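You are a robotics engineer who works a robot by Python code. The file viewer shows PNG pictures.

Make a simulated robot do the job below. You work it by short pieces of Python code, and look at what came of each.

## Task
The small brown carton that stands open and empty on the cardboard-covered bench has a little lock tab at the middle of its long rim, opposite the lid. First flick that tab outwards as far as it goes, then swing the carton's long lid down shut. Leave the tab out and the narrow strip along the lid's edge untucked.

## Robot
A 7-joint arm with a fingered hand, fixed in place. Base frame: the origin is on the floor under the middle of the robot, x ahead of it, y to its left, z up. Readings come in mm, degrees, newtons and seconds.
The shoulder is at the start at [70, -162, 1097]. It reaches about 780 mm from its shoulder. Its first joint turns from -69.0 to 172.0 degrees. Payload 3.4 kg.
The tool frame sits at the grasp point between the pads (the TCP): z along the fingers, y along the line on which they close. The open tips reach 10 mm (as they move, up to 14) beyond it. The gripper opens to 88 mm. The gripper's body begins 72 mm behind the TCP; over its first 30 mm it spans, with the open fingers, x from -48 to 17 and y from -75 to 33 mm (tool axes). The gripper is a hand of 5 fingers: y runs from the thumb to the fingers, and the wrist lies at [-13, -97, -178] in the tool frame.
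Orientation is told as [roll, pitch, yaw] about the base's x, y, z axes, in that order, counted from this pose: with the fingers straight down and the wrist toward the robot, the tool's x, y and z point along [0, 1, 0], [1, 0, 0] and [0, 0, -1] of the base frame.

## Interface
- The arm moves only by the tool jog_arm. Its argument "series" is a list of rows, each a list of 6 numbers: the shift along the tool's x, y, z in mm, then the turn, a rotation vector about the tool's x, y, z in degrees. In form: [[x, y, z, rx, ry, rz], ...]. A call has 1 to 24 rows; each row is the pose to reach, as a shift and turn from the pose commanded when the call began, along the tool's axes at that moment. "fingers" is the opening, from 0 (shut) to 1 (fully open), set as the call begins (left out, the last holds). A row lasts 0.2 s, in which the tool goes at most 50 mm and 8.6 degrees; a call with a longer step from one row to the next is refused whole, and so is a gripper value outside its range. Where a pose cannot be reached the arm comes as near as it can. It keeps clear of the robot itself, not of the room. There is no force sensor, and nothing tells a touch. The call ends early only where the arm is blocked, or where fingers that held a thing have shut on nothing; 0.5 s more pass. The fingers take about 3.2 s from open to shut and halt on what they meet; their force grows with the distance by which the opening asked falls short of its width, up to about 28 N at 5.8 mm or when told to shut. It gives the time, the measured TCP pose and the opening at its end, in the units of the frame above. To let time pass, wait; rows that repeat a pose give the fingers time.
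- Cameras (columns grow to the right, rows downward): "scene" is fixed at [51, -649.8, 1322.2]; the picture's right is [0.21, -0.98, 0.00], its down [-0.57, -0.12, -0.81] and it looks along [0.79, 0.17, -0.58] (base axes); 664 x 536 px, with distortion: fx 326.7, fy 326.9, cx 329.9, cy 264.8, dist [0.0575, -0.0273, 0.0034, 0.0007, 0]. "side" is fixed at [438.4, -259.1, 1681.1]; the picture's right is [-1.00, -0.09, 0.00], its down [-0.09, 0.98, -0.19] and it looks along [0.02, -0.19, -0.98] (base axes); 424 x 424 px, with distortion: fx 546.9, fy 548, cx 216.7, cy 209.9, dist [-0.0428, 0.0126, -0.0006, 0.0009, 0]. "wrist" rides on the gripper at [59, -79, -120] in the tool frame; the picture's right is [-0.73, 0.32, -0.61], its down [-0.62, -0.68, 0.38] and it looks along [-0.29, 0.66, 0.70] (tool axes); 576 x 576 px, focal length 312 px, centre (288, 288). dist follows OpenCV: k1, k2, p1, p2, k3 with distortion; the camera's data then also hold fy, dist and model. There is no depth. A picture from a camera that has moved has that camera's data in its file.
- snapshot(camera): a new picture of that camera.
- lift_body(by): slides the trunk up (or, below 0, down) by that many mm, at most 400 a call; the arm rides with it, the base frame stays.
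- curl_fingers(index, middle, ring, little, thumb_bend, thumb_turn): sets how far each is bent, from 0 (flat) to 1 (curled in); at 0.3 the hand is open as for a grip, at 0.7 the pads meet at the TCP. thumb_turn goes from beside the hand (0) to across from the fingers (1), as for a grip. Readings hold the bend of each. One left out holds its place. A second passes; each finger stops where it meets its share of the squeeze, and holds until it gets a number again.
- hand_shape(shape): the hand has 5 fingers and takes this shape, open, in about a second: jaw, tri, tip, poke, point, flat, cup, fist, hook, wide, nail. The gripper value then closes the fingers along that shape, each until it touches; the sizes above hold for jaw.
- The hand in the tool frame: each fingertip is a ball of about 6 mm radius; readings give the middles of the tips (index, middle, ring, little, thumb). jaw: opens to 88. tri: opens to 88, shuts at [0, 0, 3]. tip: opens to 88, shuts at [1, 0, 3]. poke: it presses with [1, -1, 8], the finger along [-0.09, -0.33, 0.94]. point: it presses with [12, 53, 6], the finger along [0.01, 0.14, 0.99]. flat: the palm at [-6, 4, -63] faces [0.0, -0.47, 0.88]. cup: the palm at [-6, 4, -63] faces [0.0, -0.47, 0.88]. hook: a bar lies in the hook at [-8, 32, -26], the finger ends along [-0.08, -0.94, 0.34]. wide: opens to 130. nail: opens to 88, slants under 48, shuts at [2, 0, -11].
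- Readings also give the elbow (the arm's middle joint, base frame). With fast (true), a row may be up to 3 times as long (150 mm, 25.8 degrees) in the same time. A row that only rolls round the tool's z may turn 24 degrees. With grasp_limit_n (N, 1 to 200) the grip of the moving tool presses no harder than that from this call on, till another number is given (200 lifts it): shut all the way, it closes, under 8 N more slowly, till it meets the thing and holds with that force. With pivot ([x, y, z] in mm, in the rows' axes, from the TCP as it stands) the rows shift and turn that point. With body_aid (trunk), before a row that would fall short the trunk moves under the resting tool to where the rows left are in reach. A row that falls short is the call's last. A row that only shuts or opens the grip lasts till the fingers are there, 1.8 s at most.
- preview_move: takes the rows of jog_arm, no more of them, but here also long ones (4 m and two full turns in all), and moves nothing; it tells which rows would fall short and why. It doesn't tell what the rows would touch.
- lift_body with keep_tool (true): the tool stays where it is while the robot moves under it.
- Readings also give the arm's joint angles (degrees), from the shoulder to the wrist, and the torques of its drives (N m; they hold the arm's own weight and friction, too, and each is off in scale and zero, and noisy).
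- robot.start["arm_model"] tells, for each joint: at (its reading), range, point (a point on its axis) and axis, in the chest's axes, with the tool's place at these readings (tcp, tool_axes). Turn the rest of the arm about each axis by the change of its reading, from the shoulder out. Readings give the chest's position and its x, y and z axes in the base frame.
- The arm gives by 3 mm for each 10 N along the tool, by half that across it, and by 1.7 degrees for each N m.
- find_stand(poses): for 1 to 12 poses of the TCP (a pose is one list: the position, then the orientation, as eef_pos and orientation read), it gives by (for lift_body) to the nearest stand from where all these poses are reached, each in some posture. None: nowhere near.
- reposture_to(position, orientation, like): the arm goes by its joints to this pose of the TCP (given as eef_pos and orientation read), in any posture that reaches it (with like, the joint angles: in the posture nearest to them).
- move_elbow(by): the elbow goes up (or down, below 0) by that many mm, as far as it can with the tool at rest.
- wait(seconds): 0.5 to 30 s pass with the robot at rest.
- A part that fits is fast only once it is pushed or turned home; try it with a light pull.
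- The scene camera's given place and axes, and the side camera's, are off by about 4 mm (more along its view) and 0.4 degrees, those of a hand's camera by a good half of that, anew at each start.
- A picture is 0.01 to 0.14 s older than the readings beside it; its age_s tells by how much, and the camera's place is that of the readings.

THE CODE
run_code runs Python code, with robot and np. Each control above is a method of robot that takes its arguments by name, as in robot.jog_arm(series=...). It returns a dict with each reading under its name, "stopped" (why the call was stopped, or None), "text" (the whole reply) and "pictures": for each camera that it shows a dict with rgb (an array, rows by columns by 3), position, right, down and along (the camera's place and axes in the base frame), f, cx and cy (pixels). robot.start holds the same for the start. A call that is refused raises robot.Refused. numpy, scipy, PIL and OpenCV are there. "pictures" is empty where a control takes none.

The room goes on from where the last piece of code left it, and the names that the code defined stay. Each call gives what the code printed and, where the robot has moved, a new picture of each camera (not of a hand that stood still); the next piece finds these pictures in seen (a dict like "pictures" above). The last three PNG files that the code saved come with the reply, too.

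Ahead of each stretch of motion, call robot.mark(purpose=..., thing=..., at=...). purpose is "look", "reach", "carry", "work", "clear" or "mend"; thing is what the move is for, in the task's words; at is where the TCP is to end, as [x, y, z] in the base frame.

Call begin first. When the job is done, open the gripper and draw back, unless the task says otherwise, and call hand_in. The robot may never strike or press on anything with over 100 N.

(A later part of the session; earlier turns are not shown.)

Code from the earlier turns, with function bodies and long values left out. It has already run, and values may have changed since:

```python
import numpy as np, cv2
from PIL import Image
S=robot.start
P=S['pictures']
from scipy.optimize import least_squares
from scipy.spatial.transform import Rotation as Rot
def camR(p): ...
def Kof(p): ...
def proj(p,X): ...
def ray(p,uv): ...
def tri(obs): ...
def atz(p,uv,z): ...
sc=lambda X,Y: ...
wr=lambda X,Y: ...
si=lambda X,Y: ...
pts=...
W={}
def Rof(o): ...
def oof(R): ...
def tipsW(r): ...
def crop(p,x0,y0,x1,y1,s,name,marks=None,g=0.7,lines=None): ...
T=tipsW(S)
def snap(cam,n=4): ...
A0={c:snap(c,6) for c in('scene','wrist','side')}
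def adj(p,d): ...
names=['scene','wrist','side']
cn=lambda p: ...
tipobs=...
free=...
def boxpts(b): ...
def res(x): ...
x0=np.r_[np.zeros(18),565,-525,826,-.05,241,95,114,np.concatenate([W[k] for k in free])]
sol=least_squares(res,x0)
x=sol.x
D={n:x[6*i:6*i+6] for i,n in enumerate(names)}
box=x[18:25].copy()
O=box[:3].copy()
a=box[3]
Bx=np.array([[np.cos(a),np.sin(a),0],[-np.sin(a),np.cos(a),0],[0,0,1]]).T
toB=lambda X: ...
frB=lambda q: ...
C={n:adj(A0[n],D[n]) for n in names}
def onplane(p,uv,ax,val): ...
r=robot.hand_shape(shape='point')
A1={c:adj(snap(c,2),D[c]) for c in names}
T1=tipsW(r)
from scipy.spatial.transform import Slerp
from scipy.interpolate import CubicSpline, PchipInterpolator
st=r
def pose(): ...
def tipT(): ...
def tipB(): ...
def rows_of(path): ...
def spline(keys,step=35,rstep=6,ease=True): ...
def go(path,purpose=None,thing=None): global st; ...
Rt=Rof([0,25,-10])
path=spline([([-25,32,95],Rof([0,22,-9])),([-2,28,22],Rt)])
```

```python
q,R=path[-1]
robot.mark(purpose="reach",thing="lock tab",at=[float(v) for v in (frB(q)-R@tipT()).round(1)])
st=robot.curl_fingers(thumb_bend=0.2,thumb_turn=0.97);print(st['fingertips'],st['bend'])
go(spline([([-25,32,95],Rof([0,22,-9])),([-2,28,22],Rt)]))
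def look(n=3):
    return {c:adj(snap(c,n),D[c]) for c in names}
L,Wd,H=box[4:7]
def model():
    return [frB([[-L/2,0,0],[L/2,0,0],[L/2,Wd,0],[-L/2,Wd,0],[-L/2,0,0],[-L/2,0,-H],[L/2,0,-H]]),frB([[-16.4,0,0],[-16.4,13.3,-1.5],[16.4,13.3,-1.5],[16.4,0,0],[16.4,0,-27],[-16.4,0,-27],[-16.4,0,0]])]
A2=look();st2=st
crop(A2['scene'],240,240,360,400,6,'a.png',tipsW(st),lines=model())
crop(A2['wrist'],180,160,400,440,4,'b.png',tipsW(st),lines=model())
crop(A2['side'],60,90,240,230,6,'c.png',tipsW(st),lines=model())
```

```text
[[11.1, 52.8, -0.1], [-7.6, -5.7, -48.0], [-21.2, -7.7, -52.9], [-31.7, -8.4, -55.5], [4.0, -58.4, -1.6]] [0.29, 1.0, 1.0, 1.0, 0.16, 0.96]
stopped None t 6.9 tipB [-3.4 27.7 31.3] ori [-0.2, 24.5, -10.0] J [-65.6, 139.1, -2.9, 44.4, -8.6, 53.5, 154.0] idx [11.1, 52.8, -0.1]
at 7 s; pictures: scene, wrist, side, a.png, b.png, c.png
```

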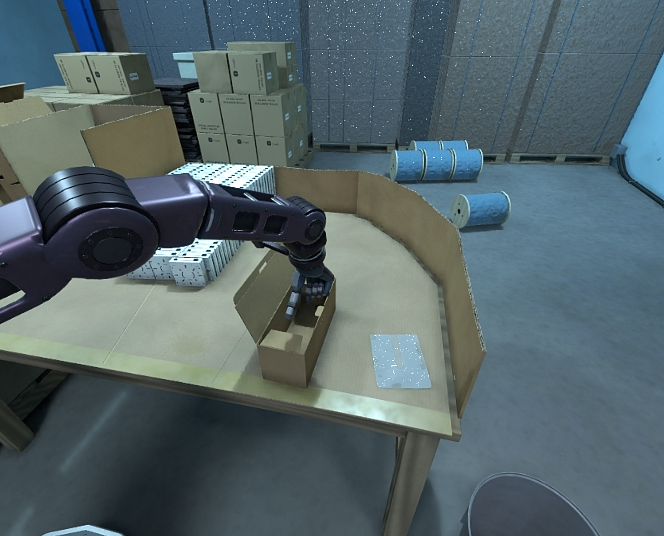

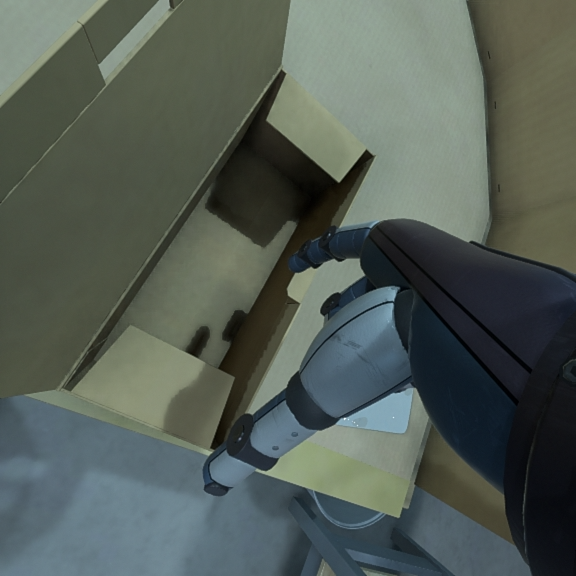

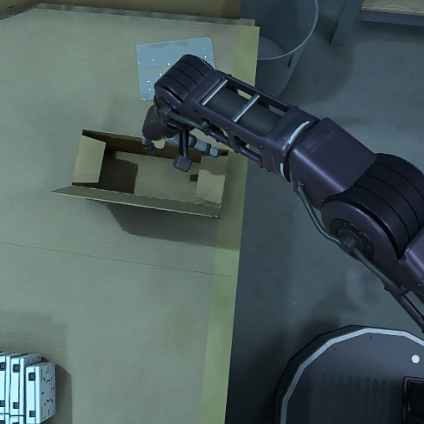

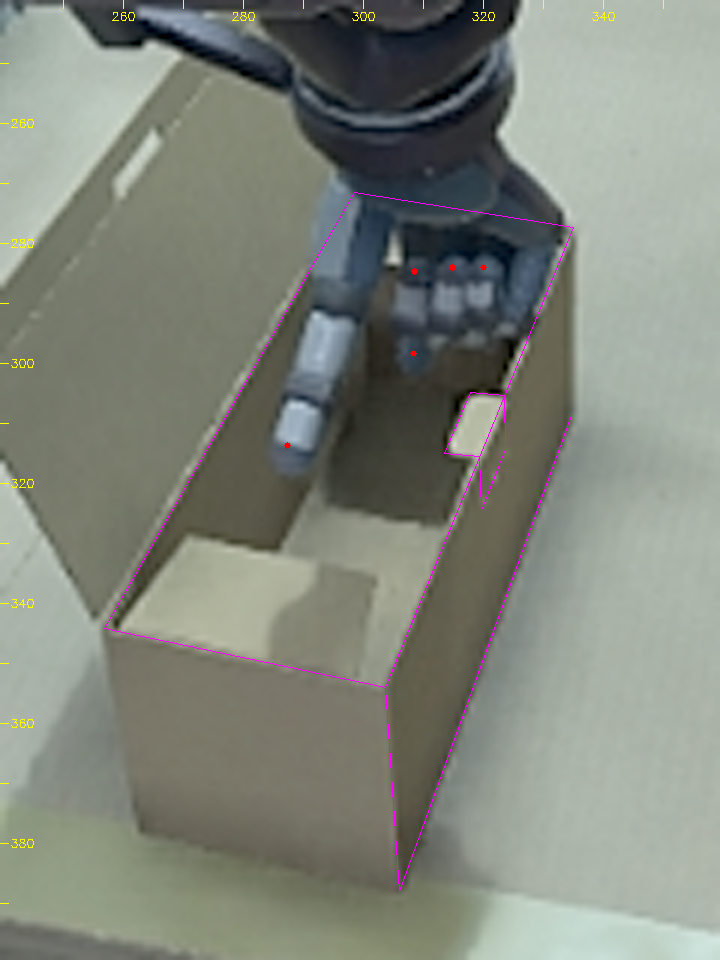

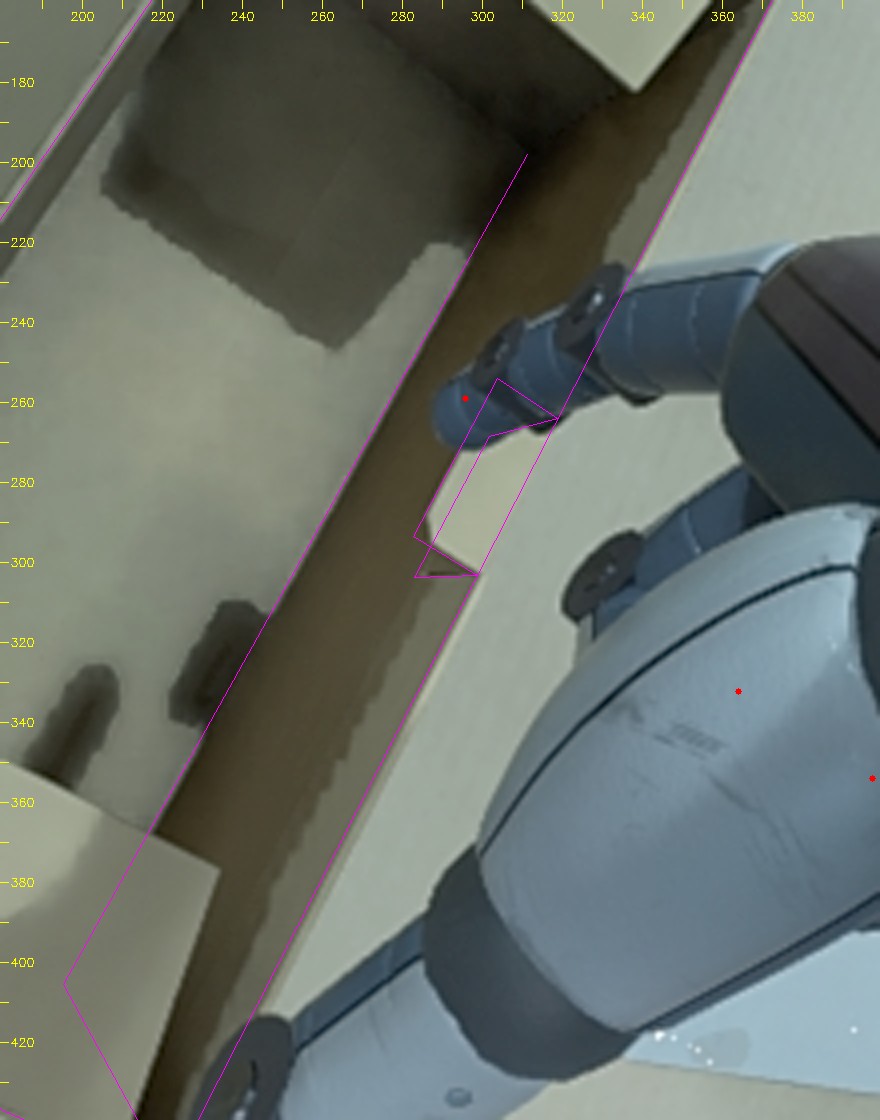

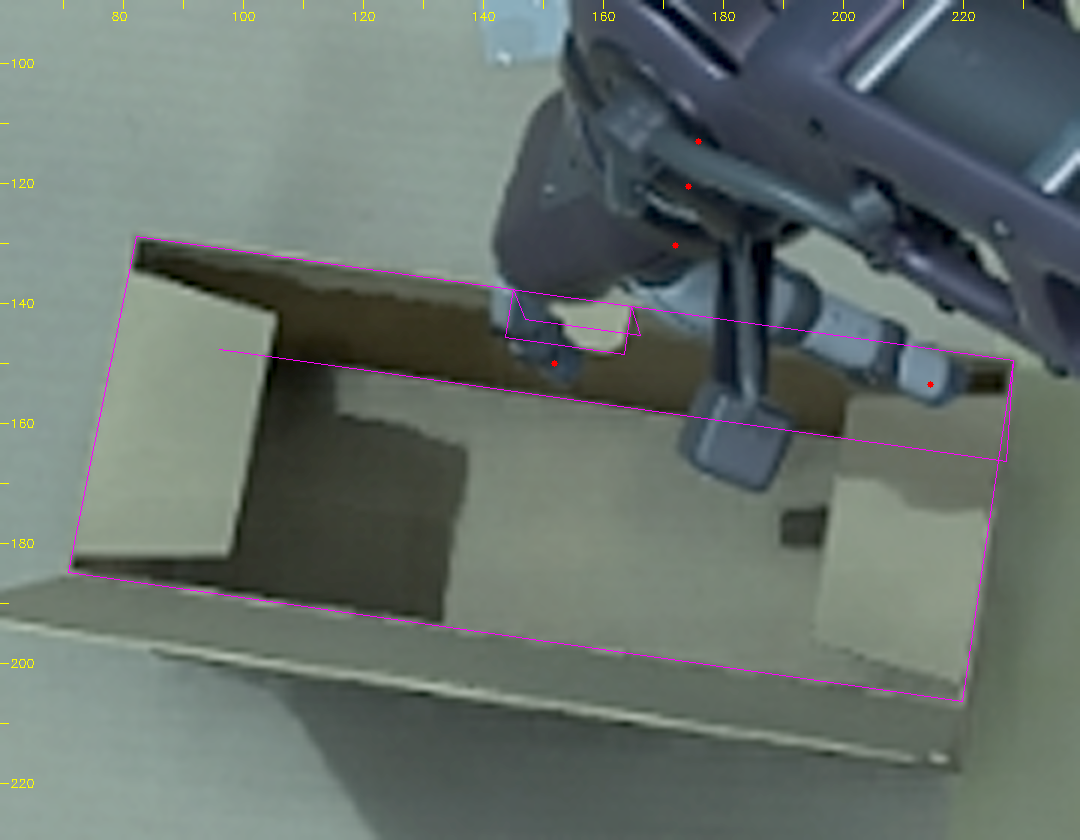

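```python
print(st['text'])
s2=robot.snapshot(camera='wrist');print(s2['text'])
path=spline([([-2,27,-8],Rt),([-2,0,-10],Rt),([-2,-30,-12],Rt)],step=12)
print(robot.preview_move(series=rows_of(path))['text']); print(frB(path[-1][0]))
print(robot.preview_move(series=[[0,0,0,0,0,0]])['text']);print(tipsW(st)[0])
crop(A2['wrist'],265,240,335,320,12,'b.png',g=0.6)
crop(A2['wrist'],0,0,300,300,3,'a.png',g=0.7)
```

```text
t: 6.9
eef_pos: [514.3, -499.0, 878.7]
orientation: [-0.2, 24.5, -10.0]
grip_width: 95.9
shape: fingers
bend: [0.29, 1.0, 1.0, 1.0, 0.16, 0.95]
fingertips: [[11.1, 52.8, -0.1], [-7.6, -5.7, -48.0], [-21.2, -7.7, -52.9], [-31.7, -8.4, -55.5], [4.0, -58.4, -1.6]]
joint angles: [-65.6, 139.1, -2.9, 44.4, -8.6, 53.5, 154.0]
joint torques: [12.14, 4.0, 0.87, -4.19, 0.06, -0.2, -0.02]
elbow: [294.5, -365.6, 1167.6]
out of reach, approached as far as the arm can: row 12 (row 12: joint 1 at its end (1 is at the shoulder); short by 9.0 mm and 0.0 degrees)
joints allow a turn about the tool's z of: [10.0, 0.0]
trunk travel left (down, up): [-583.0, 357.0]
chest position: [1.4, -1.6, 1097.7]
chest axes: [[1.0, 0.0, -0.0009], [0.0, 1.0, 0.0024], [0.0009, -0.0024, 1.0]]
taken
would fall short: row 2, 3, 4, 5, 6, 7, 8, 9, 10, 11 (row 2: joint 1 at its end (1 is at the shoulder); short by 10.0 mm and 0.0 degrees; no clear posture reaches the last pose from here; it does with the tool turned by [-5.0, -30.0, 0.0] degrees about the base axes; with body_aid the robot looks for a place from which the rows are in reach)
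fingertips at the last pose, as now bent (base frame): [[562.0, -555.0, 814.0], [526.0, -568.0, 882.0], [524.0, -581.0, 887.0], [523.0, -591.0, 890.0], [462.0, -544.0, 862.0]]
[ 562.09057172 -554.15800732  813.53387598]
every row is in reach
fingertips at the last pose, as now bent (base frame): [[563.0, -497.0, 857.0], [527.0, -510.0, 925.0], [525.0, -523.0, 931.0], [524.0, -533.0, 933.0], [463.0, -486.0, 905.0]]
[ 563.5685881  -496.41586021  856.85993479]
at 7 s; pictures: scene, wrist, side, b.png, a.png
```

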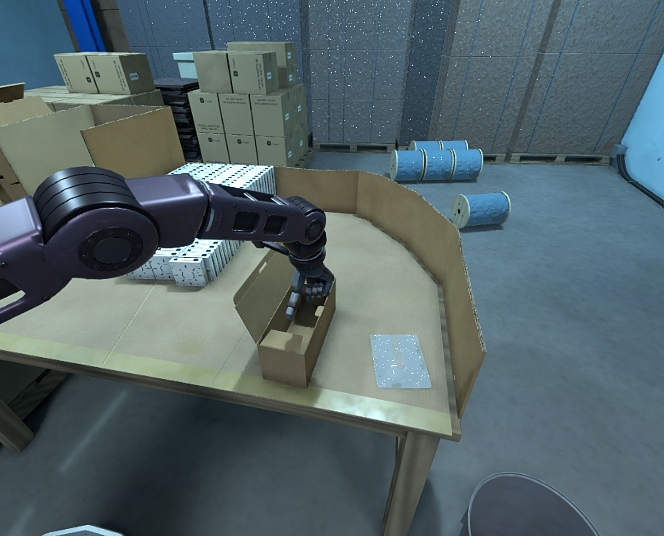

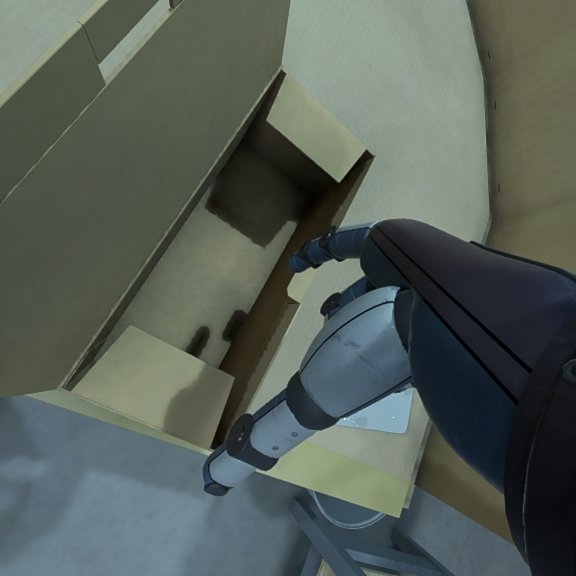

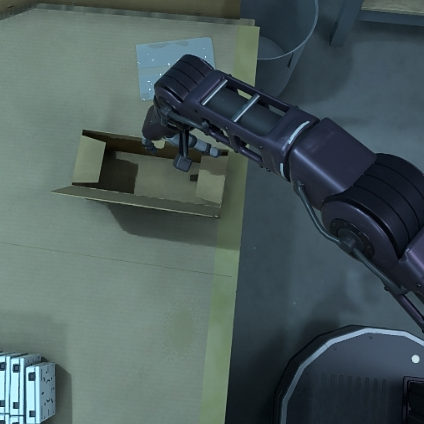

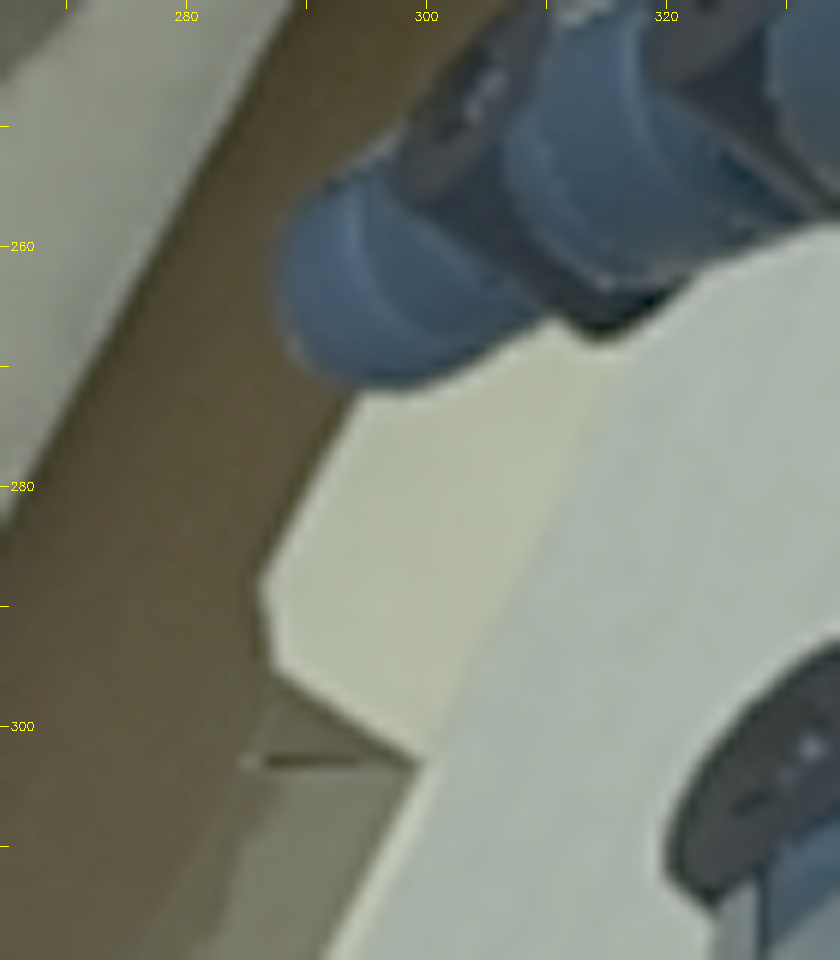

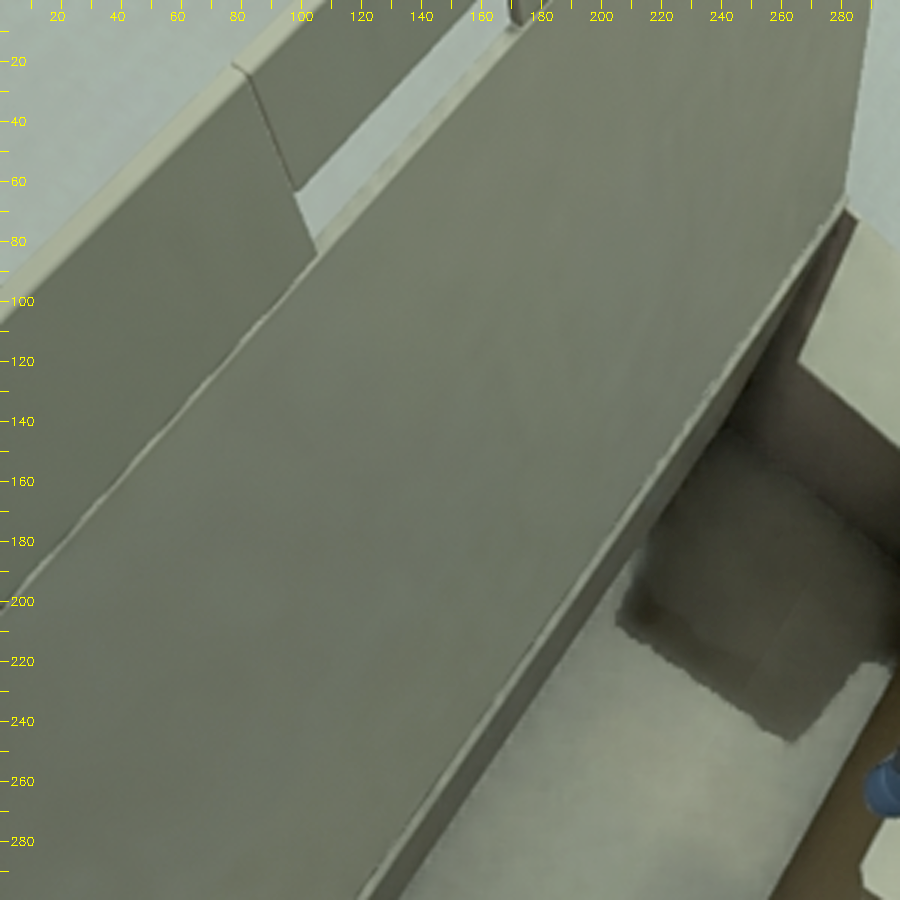

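```python
AM=S['arm_model'];q0=np.array(AM['at']);rng=np.array(AM['range'])
def fk(q,chest):
    R=np.eye(3);t=np.zeros(3);el=None
    for i in range(7):
        ax=np.array(AM['axis'][i]);ax=ax/np.linalg.norm(ax);pt=np.array(AM['point'][i])
        if i==3: el=R@pt+t+chest
        Ri=Rot.from_rotvec(ax*np.radians(q[i]-q0[i])).as_matrix()
        t=t+R@(pt-Ri@pt);R=R@Ri
    return R@np.array(AM['tcp'])+t+chest,R@np.array(AM['tool_axes']).T,el
print(fk(st['joint angles'],np.array(st['chest position']))[0],st['eef_pos'])
def ik(p,R,chest,qi):
    mid=rng.mean(1);hw=(rng[:,1]-rng[:,0])/2
    def f(q):
        a,b,_=fk(q,chest);return np.r_[a-p,3*Rot.from_matrix(b@R.T).as_rotvec(degrees=True),0.5*((q-mid)/hw)**6,0.002*(q-qi)]
    s=least_squares(f,np.clip(qi,rng[:,0]+.1,rng[:,1]-.1),bounds=(rng[:,0],rng[:,1]));return s.x,np.linalg.norm(s.fun[:6])
def lidpt(al,r=78,off=8,u=0):
    a=np.radians(al);return np.array([u,Wd-r*np.cos(a)+off*np.sin(a),r*np.sin(a)+off*np.cos(a)])
def Rl(lean,pitch=20,yaw=-20): return Rot.from_rotvec(-np.radians(lean)*Bx[:,0]).as_matrix()@Rof([0,pitch,yaw])
keys=[([-2,27,-10],Rt),([-2,-30,-12],Rt),([-2,-10,60],Rt),([0,110,150],Rl(30)),(lidpt(120),Rl(45)),(lidpt(90),Rl(40)),(lidpt(45),Rl(30)),(lidpt(0),Rl(20))]
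for dz in(-80,-120,-160):
    q=np.array(st['joint angles']);print(dz)
    for k,R in keys:
        q,e=ik(frB(k)-R@tipT(),R,np.array(st['chest position'])+[0,0,dz],q);print('  ',q.round(0),round(e,1))
print(robot.find_stand(poses=[[float(v) for v in np.r_[frB(k)-R@tipT(),oof(R)]] for k,R in keys])['text'])
print(onplane(A2['wrist'],(285.5,303),0,-16.5),onplane(A2['wrist'],(299.5,303),0,-16.5),onplane(A2['wrist'],(285.5,303),1,1.5),onplane(A2['wrist'],(290,280),2,-1))
```

```text
[ 515.718119   -497.17260338  881.38256167] [514.3, -499.0, 878.7]
-80
   [-63. 138.   2.  41. -16.  60. 157.] 0.0
   [-66. 134.  -0.  33. -11.  60. 149.] 17.2
   [-66. 138.  -0.  19. -10.  77. 150.] 7.6
   [-35. 147.   3.  63. -41.  61. 172.] 79.5
   [-39. 147.  -1.  77. -41.  41. 172.] 127.5
   [-38. 147.  -4.  73. -39.  44. 172.] 101.9
   [-42. 147. -11.  68. -31.  40. 172.] 58.2
   [-50. 147. -16.  67. -21.  33. 172.] 23.7
-120
   [-59. 138.   2.  39. -18.  66. 157.] 0.0
   [-66. 135.  -0.  25. -10.  69. 149.] 14.9
   [-63. 140. -11.  16.  -0.  81. 149.] 12.1
   [-44. 147.  23.  44. -55.  81. 172.] 75.3
   [-37. 147.   5.  72. -47.  52. 172.] 124.8
   [-37. 147.   2.  67. -45.  54. 172.] 99.2
   [-40. 147.  -8.  64. -35.  48. 172.] 56.8
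   [-45. 147. -15.  65. -24.  40. 172.] 24.1
-160
   [-57. 139.   2.  33. -18.  73. 157.] 0.0
   [-66. 137.  -0.  17. -10.  77. 148.] 16.3
   [-57. 142. -15.  19.  -0.  81. 149.] 19.5
   [-39. 147.  23.  46. -57.  81. 172.] 69.0
   [-51. 147.  33.  49. -69.  81. 172.] 120.1
   [-50. 147.  28.  43. -65.  81. 172.] 94.7
   [-39. 147.  -3.  57. -39.  58. 172.] 54.1
   [-42. 147. -13.  61. -26.  47. 172.] 23.8
by: None
[-16.5          1.39442448 -19.67801531] [-16.5          0.59513947   2.12910532] [-16.56776403   1.5        -19.40072191] [-5.56535084 13.47757163 -1.        ]
at 7 s; pictures: scene, wrist, side
```

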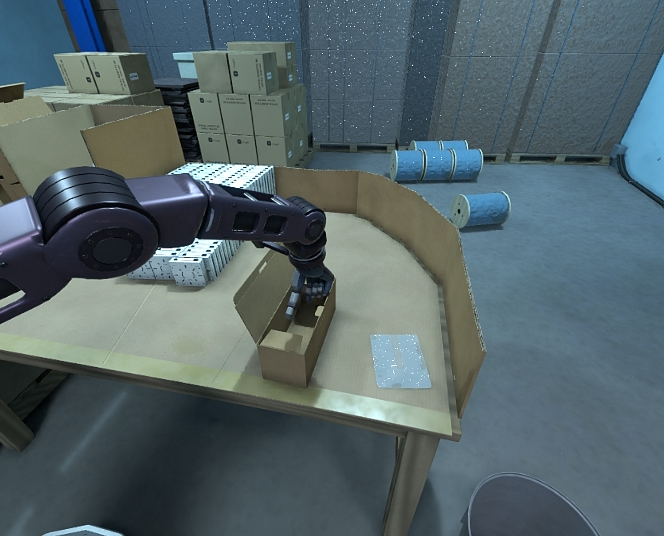

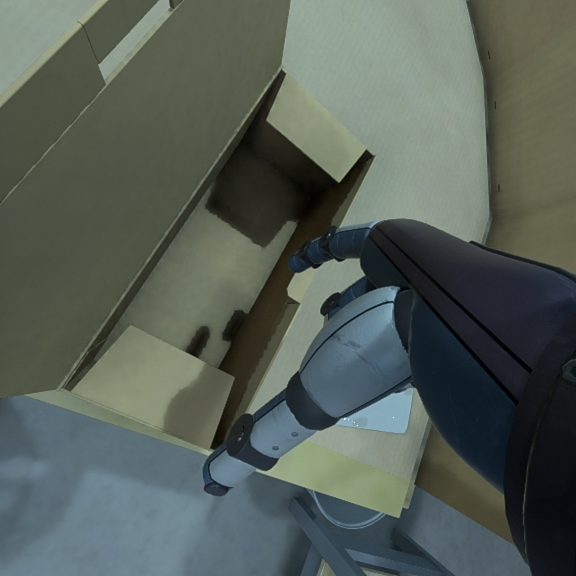

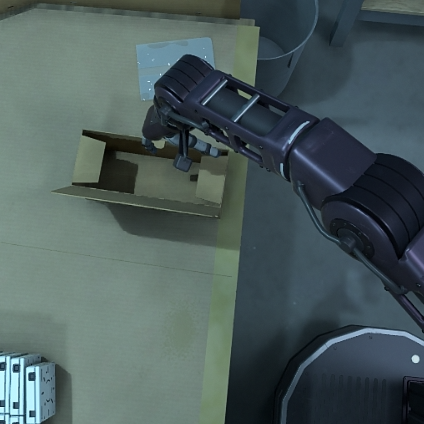

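```python
ch=np.array(st['chest position'])
for dz in(0,-60,-100):
  for lean,pitch,yaw in[(10,22,-5),(20,22,0),(20,22,10),(25,22,10),(15,22,0)]:
    q=np.array(st['joint angles']);out=[]
    for k in([-2,25,-8],[-2,-25,-12],[-2,-15,40]):
        R=Rl(lean,pitch,yaw);q,e=ik(frB(k)-R@tipT(),R,ch+[0,0,dz],q);out.append((q.round(0).astype(int).tolist(),round(e,1)))
    print(dz,lean,pitch,yaw,*[f"{a} {b}" for a,b in out])
cs=[(59,389),(281,66),(376,155),(131,325),(235,377),(265,120),(338,183),(105,84)]
tiles=[]
for cx,cy in cs:
    t=cv2.resize(A2['wrist']['rgb'][cy-10:cy+10,cx-10:cx+10],None,fx=14,fy=14,interpolation=cv2.INTER_CUBIC);tiles.append((255*(t/255.)**.7).astype(np.uint8))
Image.fromarray(np.vstack([np.hstack(tiles[:4]),np.hstack(tiles[4:])])).save('a.png')
```

```text
0 10 22 -5 [-65, 139, -2, 56, -22, 36, 159] 0.0 [-66, 134, 0, 52, -23, 35, 154] 16.1 [-65, 136, 1, 44, -22, 48, 152] 0.0
0 20 22 0 [-63, 144, -6, 64, -34, 29, 168] 0.0 [-66, 137, 0, 56, -39, 31, 163] 8.6 [-60, 139, -2, 55, -37, 39, 160] 0.0
0 20 22 10 [-65, 139, 3, 59, -41, 35, 158] 0.0 [-66, 136, 0, 54, -33, 33, 147] 13.9 [-63, 136, 6, 48, -38, 45, 147] 0.0
0 25 22 10 [-64, 143, -1, 63, -49, 32, 167] 0.0 [-66, 138, 0, 56, -43, 31, 157] 9.6 [-61, 137, 4, 54, -48, 41, 157] 0.0
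0 15 22 0 [-64, 141, -2, 59, -30, 34, 161] 0.0 [-66, 135, 0, 54, -29, 33, 154] 13.3 [-63, 136, 2, 48, -30, 45, 153] 0.0
-60 10 22 -5 [-56, 139, -3, 58, -26, 43, 161] 0.0 [-66, 136, 0, 40, -19, 51, 149] 0.6 [-58, 136, 2, 42, -27, 56, 154] 0.0
-60 20 22 0 [-54, 143, -6, 65, -40, 36, 169] 0.0 [-61, 138, 0, 51, -36, 42, 158] 0.0 [-53, 138, 1, 54, -42, 48, 161] 0.0
-60 20 22 10 [-56, 138, 4, 60, -46, 43, 159] 0.0 [-64, 135, 7, 44, -37, 48, 145] 0.0 [-57, 135, 10, 47, -45, 54, 148] 0.0
-60 25 22 10 [-55, 141, 2, 65, -53, 40, 167] 0.0 [-61, 136, 5, 51, -47, 44, 154] 0.0 [-54, 136, 8, 53, -54, 51, 156] 0.0
-60 15 22 0 [-55, 140, -2, 61, -34, 41, 162] 0.0 [-64, 136, 3, 44, -29, 48, 151] 0.0 [-56, 136, 4, 47, -36, 53, 154] 0.0
-100 10 22 -5 [-51, 139, -3, 57, -29, 48, 162] 0.0 [-62, 135, 3, 38, -25, 57, 151] 0.0 [-55, 136, 4, 38, -30, 63, 153] 0.0
-100 20 22 0 [-49, 142, -4, 65, -43, 42, 169] 0.0 [-56, 137, 1, 51, -40, 47, 158] 0.0 [-49, 137, 4, 51, -46, 55, 160] 0.0
-100 20 22 10 [-51, 137, 6, 60, -49, 49, 158] 0.0 [-60, 135, 9, 43, -41, 54, 145] 0.0 [-54, 135, 13, 43, -47, 61, 147] 0.0
-100 25 22 10 [-50, 139, 5, 64, -56, 47, 166] 0.0 [-56, 135, 8, 51, -51, 50, 153] 0.0 [-51, 135, 12, 51, -56, 57, 154] 0.0
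-100 15 22 0 [-50, 140, -1, 60, -38, 46, 163] 0.0 [-59, 135, 5, 43, -33, 53, 151] 0.0 [-53, 136, 7, 43, -39, 60, 154] 0.0
at 7 s; pictures: a.png
```

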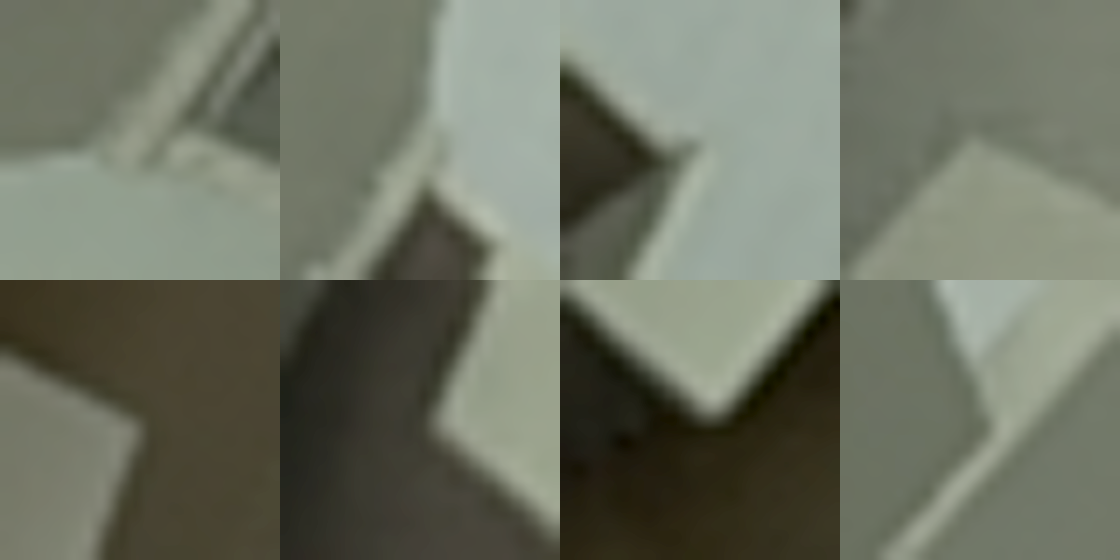

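```python
Praw={c:snap(c,1) for c in names}
obs2=dict(far_front=(376.6,154.6),nflap1=(130.1,324.1),nflap2=(234.6,376.9),fflap1=(265.4,120.2),fflap2=(338.4,182.9),tab_base_near=(299.7,303),near_hinge=(58.1,390.6),far_hinge=(281.9,67.3))
tip2=[('scene',(240+411/6-.5,240+356/6-.5)),('side',(60+560/6-.5,90+360/6-.5)),('wrist',(297,262.8))]
T2=tipsW(st2)
def res2(x):
    Cc={n:adj(Praw[n],x[6*i:6*i+6]) for i,n in enumerate(names)}
    B=boxpts(x[18:25]); B.update({k:x[25+3*i:28+3*i] for i,k in enumerate(free)})
    r=[]
    for k,uv in obs2.items(): r+=list((proj(Cc['wrist'],B[k])[0]-uv)/(2 if 'hinge' in k else 0.8))
    for n,uv in tip2: r+=list((proj(Cc[n],T2[0])[0]-uv)/(1.5 if n=='wrist' else .7))
    return np.r_[res(x),r]
s2=least_squares(res2,x);x2=s2.x;print(s2.cost,x2[18:25].round(3),x2[18:25]-box)
for i,k in enumerate(free):print(k,toB(x2[25+3*i:28+3*i]).round(1))
sph=np.array([[11,53,-14,8],[9,45,-38,9],[6,32,-57,8],[3,18,-76,11],[-16,22,-78,11],[-13,22,-50,8],[-11,20,-27,9],[-8,-4,-32,8],[-25,17,-30,9],[-39,12,-36,9],[-41,9,-60,8],[-43,5,-85,9],[4,-58,-2,10],[3,-50,-35,12],[59,-79,-120,25],[-13,-97,-178,45],[-13,-30,-105,40]],float)
def clear(q,R,al,S_=sph):
    X=np.array(q)+((S_[:,:3]-tipT())@R.T)@Bx;a=np.radians(al);d=np.array([0,-np.cos(a),np.sin(a)]);n=np.array([0,np.sin(a),np.cos(a)])
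    Y=X-[0,Wd,0];rr=Y@d;nn=Y@n;du=np.maximum(abs(Y[:,0])-L/2,0);dr=rr-np.clip(rr,0,112)
    return np.sqrt(du**2+dr**2+nn**2)-S_[:,3]
res_=[]
for lean in(10,25,40):
  for pitch in(10,25,40):
    for yaw in(0,20,40,60):
        R=Rl(lean,pitch,yaw);k=lidpt(118,82,u=-15)
        q,e=ik(frB(k)-R@tipT(),R,ch+[0,0,-100],np.array([-45,140,0,60,-40,60,160.]))
        c=clear(lidpt(108,82,u=-15),R,108)
        print(lean,pitch,yaw,q.round(0),round(e,1),c[0].round(1),c[1:].min().round(1),c[1:].argmin()+1)
```

```text
21.581700478666917 [ 5.66660e+02 -5.24234e+02  8.26187e+02 -5.00000e-02  2.43819e+02
  9.53570e+01  1.04434e+02] [ 1.07013871e+00  6.15372462e-02  6.52943625e-01 -9.98201162e-05
  6.30604315e-01 -3.00709924e-02 -2.34368800e-01]
tab_base_far [17.5 -0.6  0.3]
tab_base_near [-15.3  -0.1  -0.5]
tab_tip_mid [ 0.9 13.4 -1.5]
lid_far_crease [118.4 123.5  91.5]
lid_near_crease [-119.2  127.2   89.3]
strip_far [117.7 129.4 105. ]
nflap1 [-78.3  84.3   1.7]
nflap2 [-78.1  17.6   2.2]
fflap1 [80.7 84.5 -0.5]
fflap2 [80.9 16.3 -0.4]
10 10 0 [-27. 147.  -9.  91. -34.  31. 172.] 7.2 -1.9 -2.5 12
10 10 20 [-30. 135.   5.  81. -43.  45. 154.] 0.0 -1.0 -1.0 1
10 10 40 [-41. 131.  20.  66. -40.  61. 128.] 0.0 -0.2 -1.0 1
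10 10 60 [-53. 139.  18.  43. -21.  76.  97.] 0.0 0.4 -0.9 1
10 25 0 [-37. 147.   2.  72. -36.  57. 172.] 9.0 -1.5 -1.9 1
10 25 20 [-42. 139.  19.  66. -50.  67. 159.] 0.0 0.5 -0.4 1
10 25 40 [-48. 140.  23.  56. -45.  73. 133.] 0.0 2.3 1.7 1
10 25 60 [-55. 145.  21.  42. -35.  80. 106.] 0.0 3.6 3.7 1
10 40 0 [-50. 147.  18.  52. -44.  81. 172.] 10.5 -1.1 -4.9 1
10 40 20 [-51. 147.  21.  52. -49.  81. 156.] 9.5 1.9 0.5 1
10 40 40 [-53. 147.  24.  50. -52.  81. 137.] 11.2 4.6 6.1 1
10 40 60 [-54. 147.  27.  50. -54.  81. 118.] 11.9 6.5 8.2 6
25 10 0 [-27. 147.  -6.  90. -44.  33. 172.] 39.6 1.7 -7.5 12
25 10 20 [-29. 141.   5.  89. -63.  43. 172.] 0.0 2.6 4.5 1
25 10 40 [-38. 133.  23.  76. -61.  60. 143.] 0.0 3.4 4.6 1
25 10 60 [-48. 138.  26.  58. -47.  70. 112.] 0.0 3.9 4.8 1
25 25 0 [-39. 147.   8.  71. -47.  61. 172.] 41.9 1.7 4.3 1
25 25 20 [-40. 144.  18.  75. -65.  66. 172.] 0.0 3.8 6.8 1
25 25 40 [-46. 142.  27.  67. -64.  73. 147.] 0.0 5.5 9.4 1
25 25 60 [-51. 145.  27.  56. -58.  77. 121.] 0.0 6.8 8.6 6
25 40 0 [-51. 147.  23.  55. -55.  81. 172.] 42.0 1.6 2.7 1
25 40 20 [-50. 147.  28.  64. -68.  81. 171.] 14.2 4.7 8.5 6
25 40 40 [-51. 147.  30.  63. -71.  81. 151.] 16.3 7.3 7.3 6
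25 40 60 [-53. 147.  32.  62. -73.  81. 132.] 17.3 9.3 5.0 6
40 10 0 [-29. 147.  -1.  88. -55.  39. 172.] 70.9 5.1 -5.4 12
40 10 20 [-31. 147.   5.  89. -68.  46. 172.] 23.0 6.0 5.5 6
40 10 40 [-39. 136.  27.  84. -80.  64. 158.] 0.0 6.7 8.9 6
40 10 60 [-46. 140.  29.  68. -67.  71. 127.] 0.0 7.2 8.6 6
40 25 0 [-45. 147.  18.  67. -62.  70. 172.] 73.0 4.9 5.1 6
40 25 20 [-45. 147.  24.  74. -74.  73. 172.] 25.0 6.8 7.1 6
40 25 40 [-47. 146.  29.  74. -80.  76. 160.] 0.0 8.4 7.8 6
40 25 60 [-52. 147.  33.  65. -77.  81. 135.] 0.0 9.6 6.5 6
40 40 0 [-51. 147.  27.  59. -67.  81. 172.] 75.2 4.3 8.3 6
40 40 20 [-49. 147.  29.  69. -78.  81. 172.] 40.0 7.1 8.5 6
40 40 40 [-50. 147.  31.  75. -85.  81. 164.] 32.4 9.6 8.1 6
40 40 60 [-51. 147.  33.  74. -87.  81. 144.] 33.5 11.4 7.9 6
at 7 s; pictures: none, as the robot has not moved
```

```python
O=x2[18:21].copy();D={n:x2[6*i:6*i+6] for i,n in enumerate(names)};L,Wd,H=x2[22:25]
Rt=Rl(10,23,-4)
k=[-2,25,-8]
robot.mark(purpose="reach",thing="lock tab",at=[float(v) for v in (frB(k)-Rt@tipT()).round(1)])
st=robot.lift_body(by=-100,keep_tool=True);print(st['stopped'],tipB().round(1),st['joint angles'],st['chest position'])
p1=spline([([-2,27,12],Rl(7,23.5,-6)),(k,Rt)],step=14,rstep=4)
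p2=[(np.array(q,float),Rt) for q in([-2,20,-7.5],[-2,16,-5.5],[-2,12,-4],[-2,8,-3.2],[-2,4,-3])]
pv=robot.preview_move(series=rows_of(p1+p2+[(np.array([-2,-25,-12.]),Rt)]))['text'];print(pv)
if pv.startswith('every'):
    go(p1)
    if np.linalg.norm(tipB()-k)<3: go(p2,'work','lock tab')
def show():
    global A
    A=look()
    crop(A['scene'],240,260,360,400,7,'a.png',tipsW(st)[:1],lines=model()[:1])
    crop(A['wrist'],240,200,370,330,8,'b.png',tipsW(st)[:1],lines=model()[:1])
    crop(A['side'],60,100,240,230,6,'c.png',tipsW(st)[:1],lines=model()[:1])
show()
```

```text
None [-5.2 27.2 29.7] [-55.4, 140.4, -3.7, 39.6, -13.4, 66.7, 156.3] [0.6, -1.9, 997.8]
every row is in reach
fingertips at the last pose, as now bent (base frame): [[565.0, -550.0, 814.0], [528.0, -554.0, 884.0], [528.0, -566.0, 891.0], [528.0, -575.0, 896.0], [463.0, -542.0, 859.0]]
stopped None t 10.2 tipB [-1.2 25.4 -7.3] ori [-10.8, 22.3, -8.0] J [-52.9, 143.2, -8.1, 54.3, -19.2, 49.0, 155.8] idx [11.1, 52.8, -0.1]
stopped None t 11.5 tipB [-1.   3.  -3.4] ori [-10.6, 22.2, -8.0] J [-55.7, 141.0, -6.5, 47.3, -18.4, 52.9, 152.3] idx [11.1, 52.8, -0.1]
at 12 s; pictures: scene, wrist, side, a.png, b.png, c.png
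```

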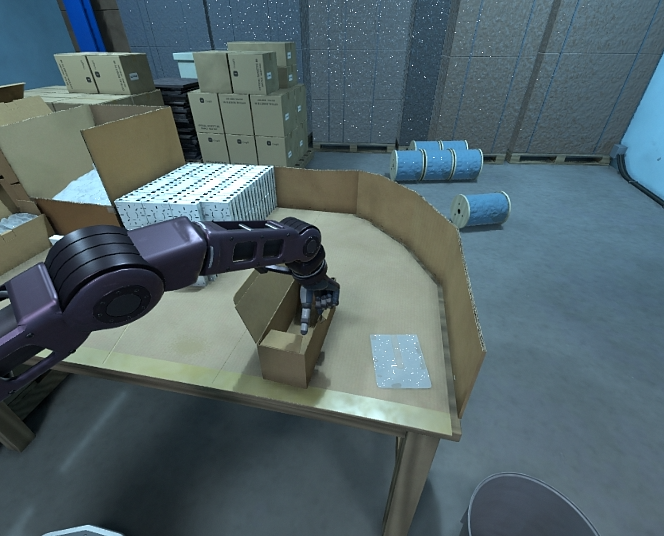

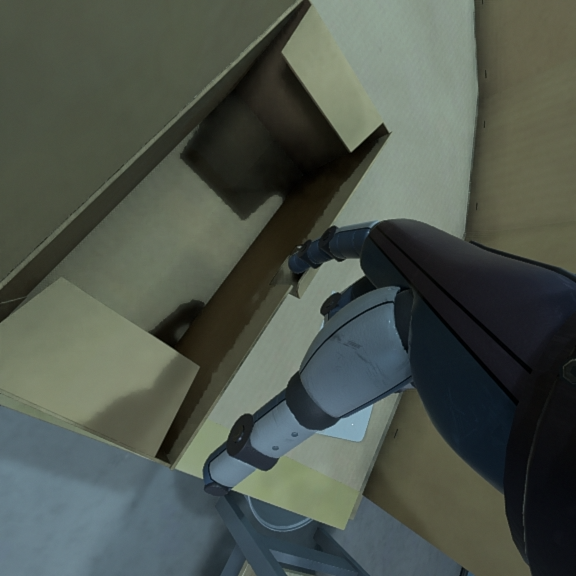

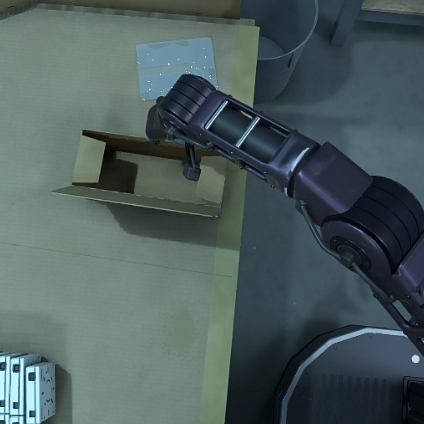

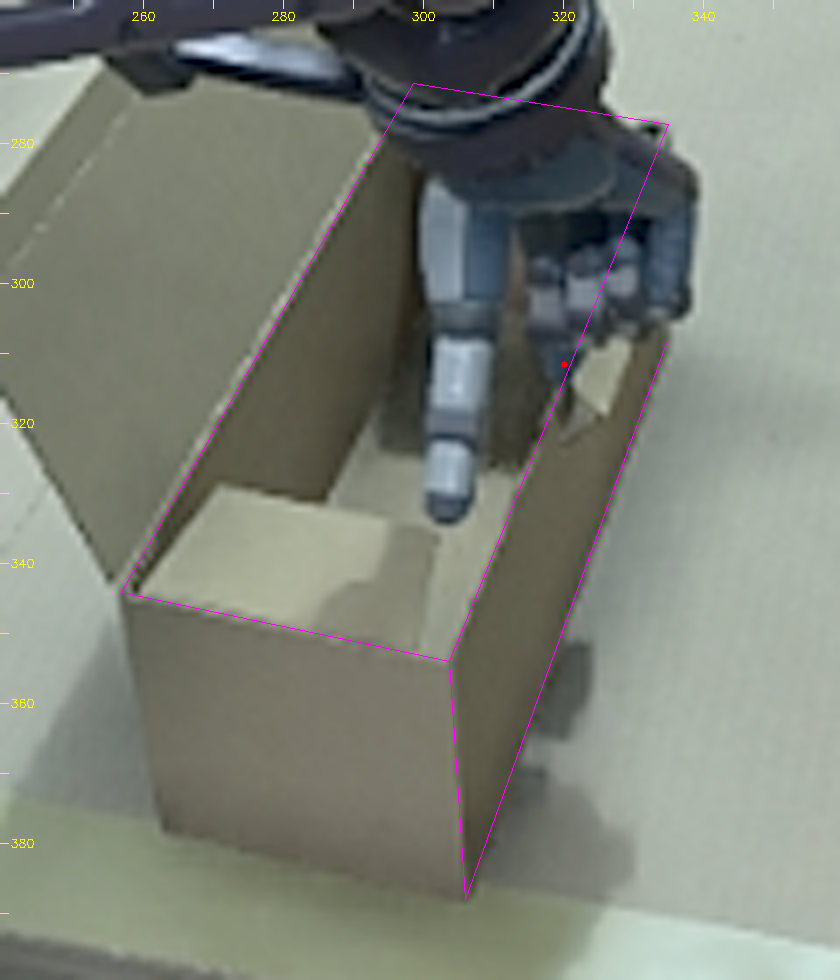

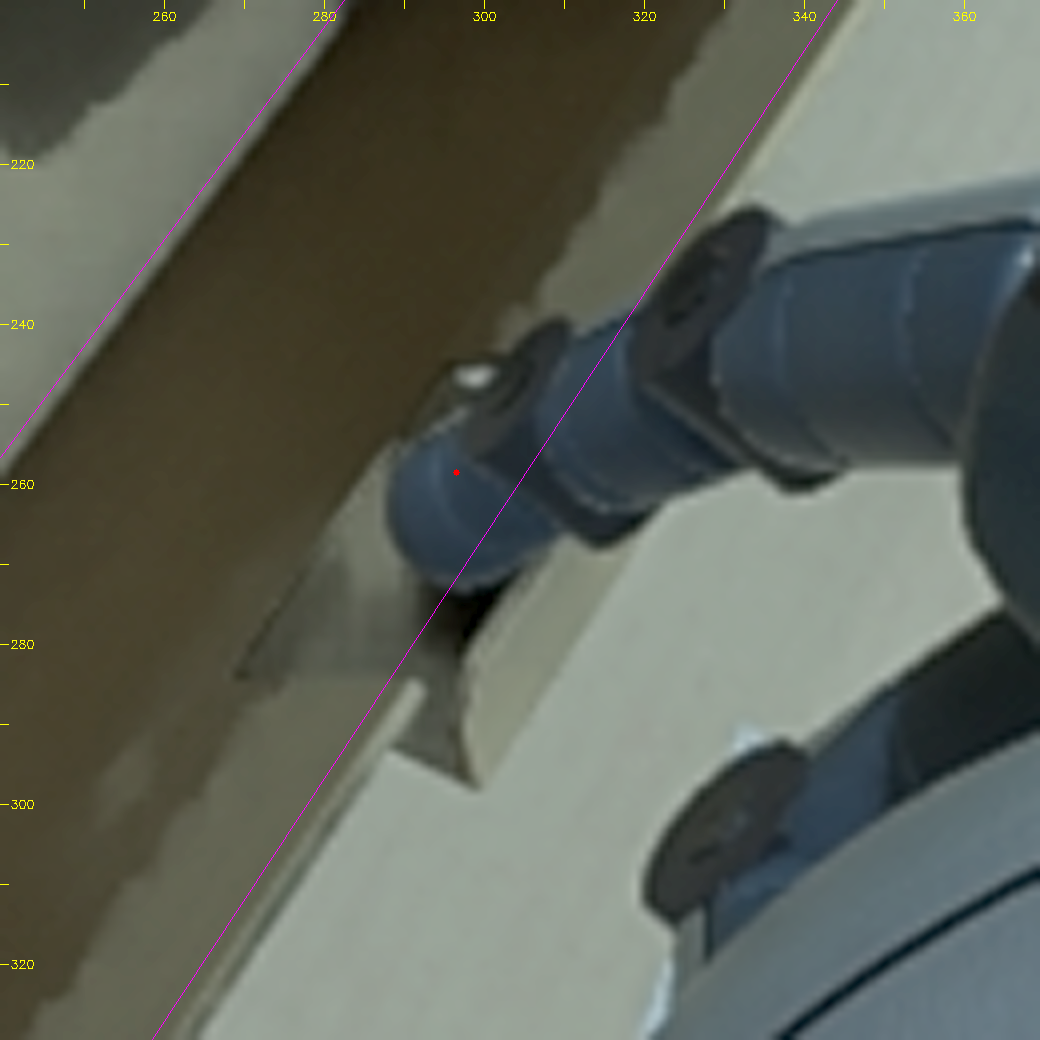

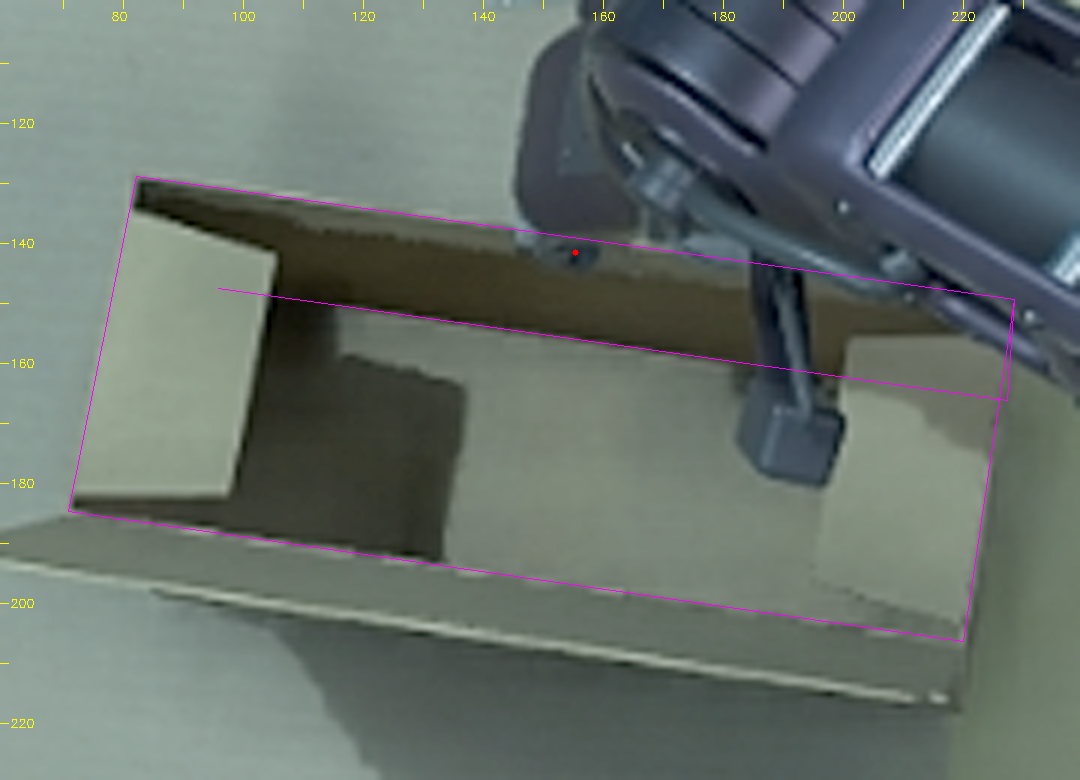

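```python
def shift(a,b,x0,y0,x1,y1):
    g=lambda p:cv2.cvtColor(p['rgb'],cv2.COLOR_RGB2GRAY).astype(np.float32)
    M=np.array([[1,0,x0],[0,1,y0]],np.float32)
    try:
        c,M=cv2.findTransformECC(g(a)[y0:y1,x0:x1],g(b),M,cv2.MOTION_TRANSLATION,(3,100,1e-6),None,3)
        return (M[:,2]-[x0,y0]).round(2),round(c,3)
    except Exception as e: return None
def moved():
    print('side far front',shift(A0['side'],A['side'],76,124,100,150),'side lid tip',shift(A0['side'],A['side'],46,176,85,198),'scene rim',shift(A0['scene'],A['scene'],250,335,275,355),'scene foot',shift(A0['scene'],A['scene'],256,368,280,386))
moved()
for uv in[(268.5,284.5),(299.5,298),(292.5,284.5),(297,289)]:print(onplane(A['wrist'],uv,0,-16.4).round(1))
for X,Y in[(562,440),(608,415),(575,393)]:print(onplane(A['scene'],(240+X/7-.5,260+Y/7-.5),0,-16.4).round(1))
print(onplane(A['wrist'],(297.5,263),0,-1))
A3=A
```

```text
side far front (array([-0.34, -0.02]), 0.995) side lid tip (array([ 0.03, -0.01]), 0.999) scene rim (array([-0.13,  0.05]), 0.984) scene foot (array([-1.33, -0.77]), 0.88)
[-16.4  -2.4 -27. ]
[-16.4 -15.5  -7.1]
[-16.4  -2.1   0.5]
[-16.4  -6.3   0.3]
[-16.4  -0.4 -20.4]
[-16.4 -15.3  -6. ]
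[-16.4  -4.9   0.6]
[-1.         -0.76741249 -6.57966944]
at 12 s; pictures: none, as the robot has not moved
```

```python
def lidshift():
    p=snap('side',2);return shift(A0['side'],p,46,176,85,198)
for seg in([[-2,-1,-3.8],[-2,-5,-5]],[[-2,-9,-6.5],[-2,-12.5,-8.5]]):
    go([(np.array(q,float),Rt) for q in seg],'work','lock tab')
    s=lidshift();print(s)
    if s is None or np.linalg.norm(s[0])>0.4:break
show();moved()
```

```text
stopped None t 12.3 tipB [-2.5 -4.1 -6.7] ori [-10.8, 22.8, -8.6] J [-57.5, 140.5, -6.0, 44.4, -18.0, 54.6, 151.7] idx [11.1, 52.8, -0.1]
(array([ 0.02, -0.01]), 0.999)
stopped None t 13.1 tipB [ -3.2 -13.3  -8.1] ori [-11.1, 22.1, -8.1] J [-59.1, 139.4, -5.0, 41.5, -17.5, 55.3, 149.7] idx [11.1, 52.8, -0.1]
(array([ 0.6, -2.6]), 0.988)
side far front (array([ 0.25, -2.44]), 0.994) side lid tip (array([ 0.61, -2.6 ]), 0.988) scene rim (array([1.59, 0.4 ]), 0.978) scene foot (array([-0.18, -0.77]), 0.857)
at 13 s; pictures: scene, wrist, side, a.png, b.png, c.png
```

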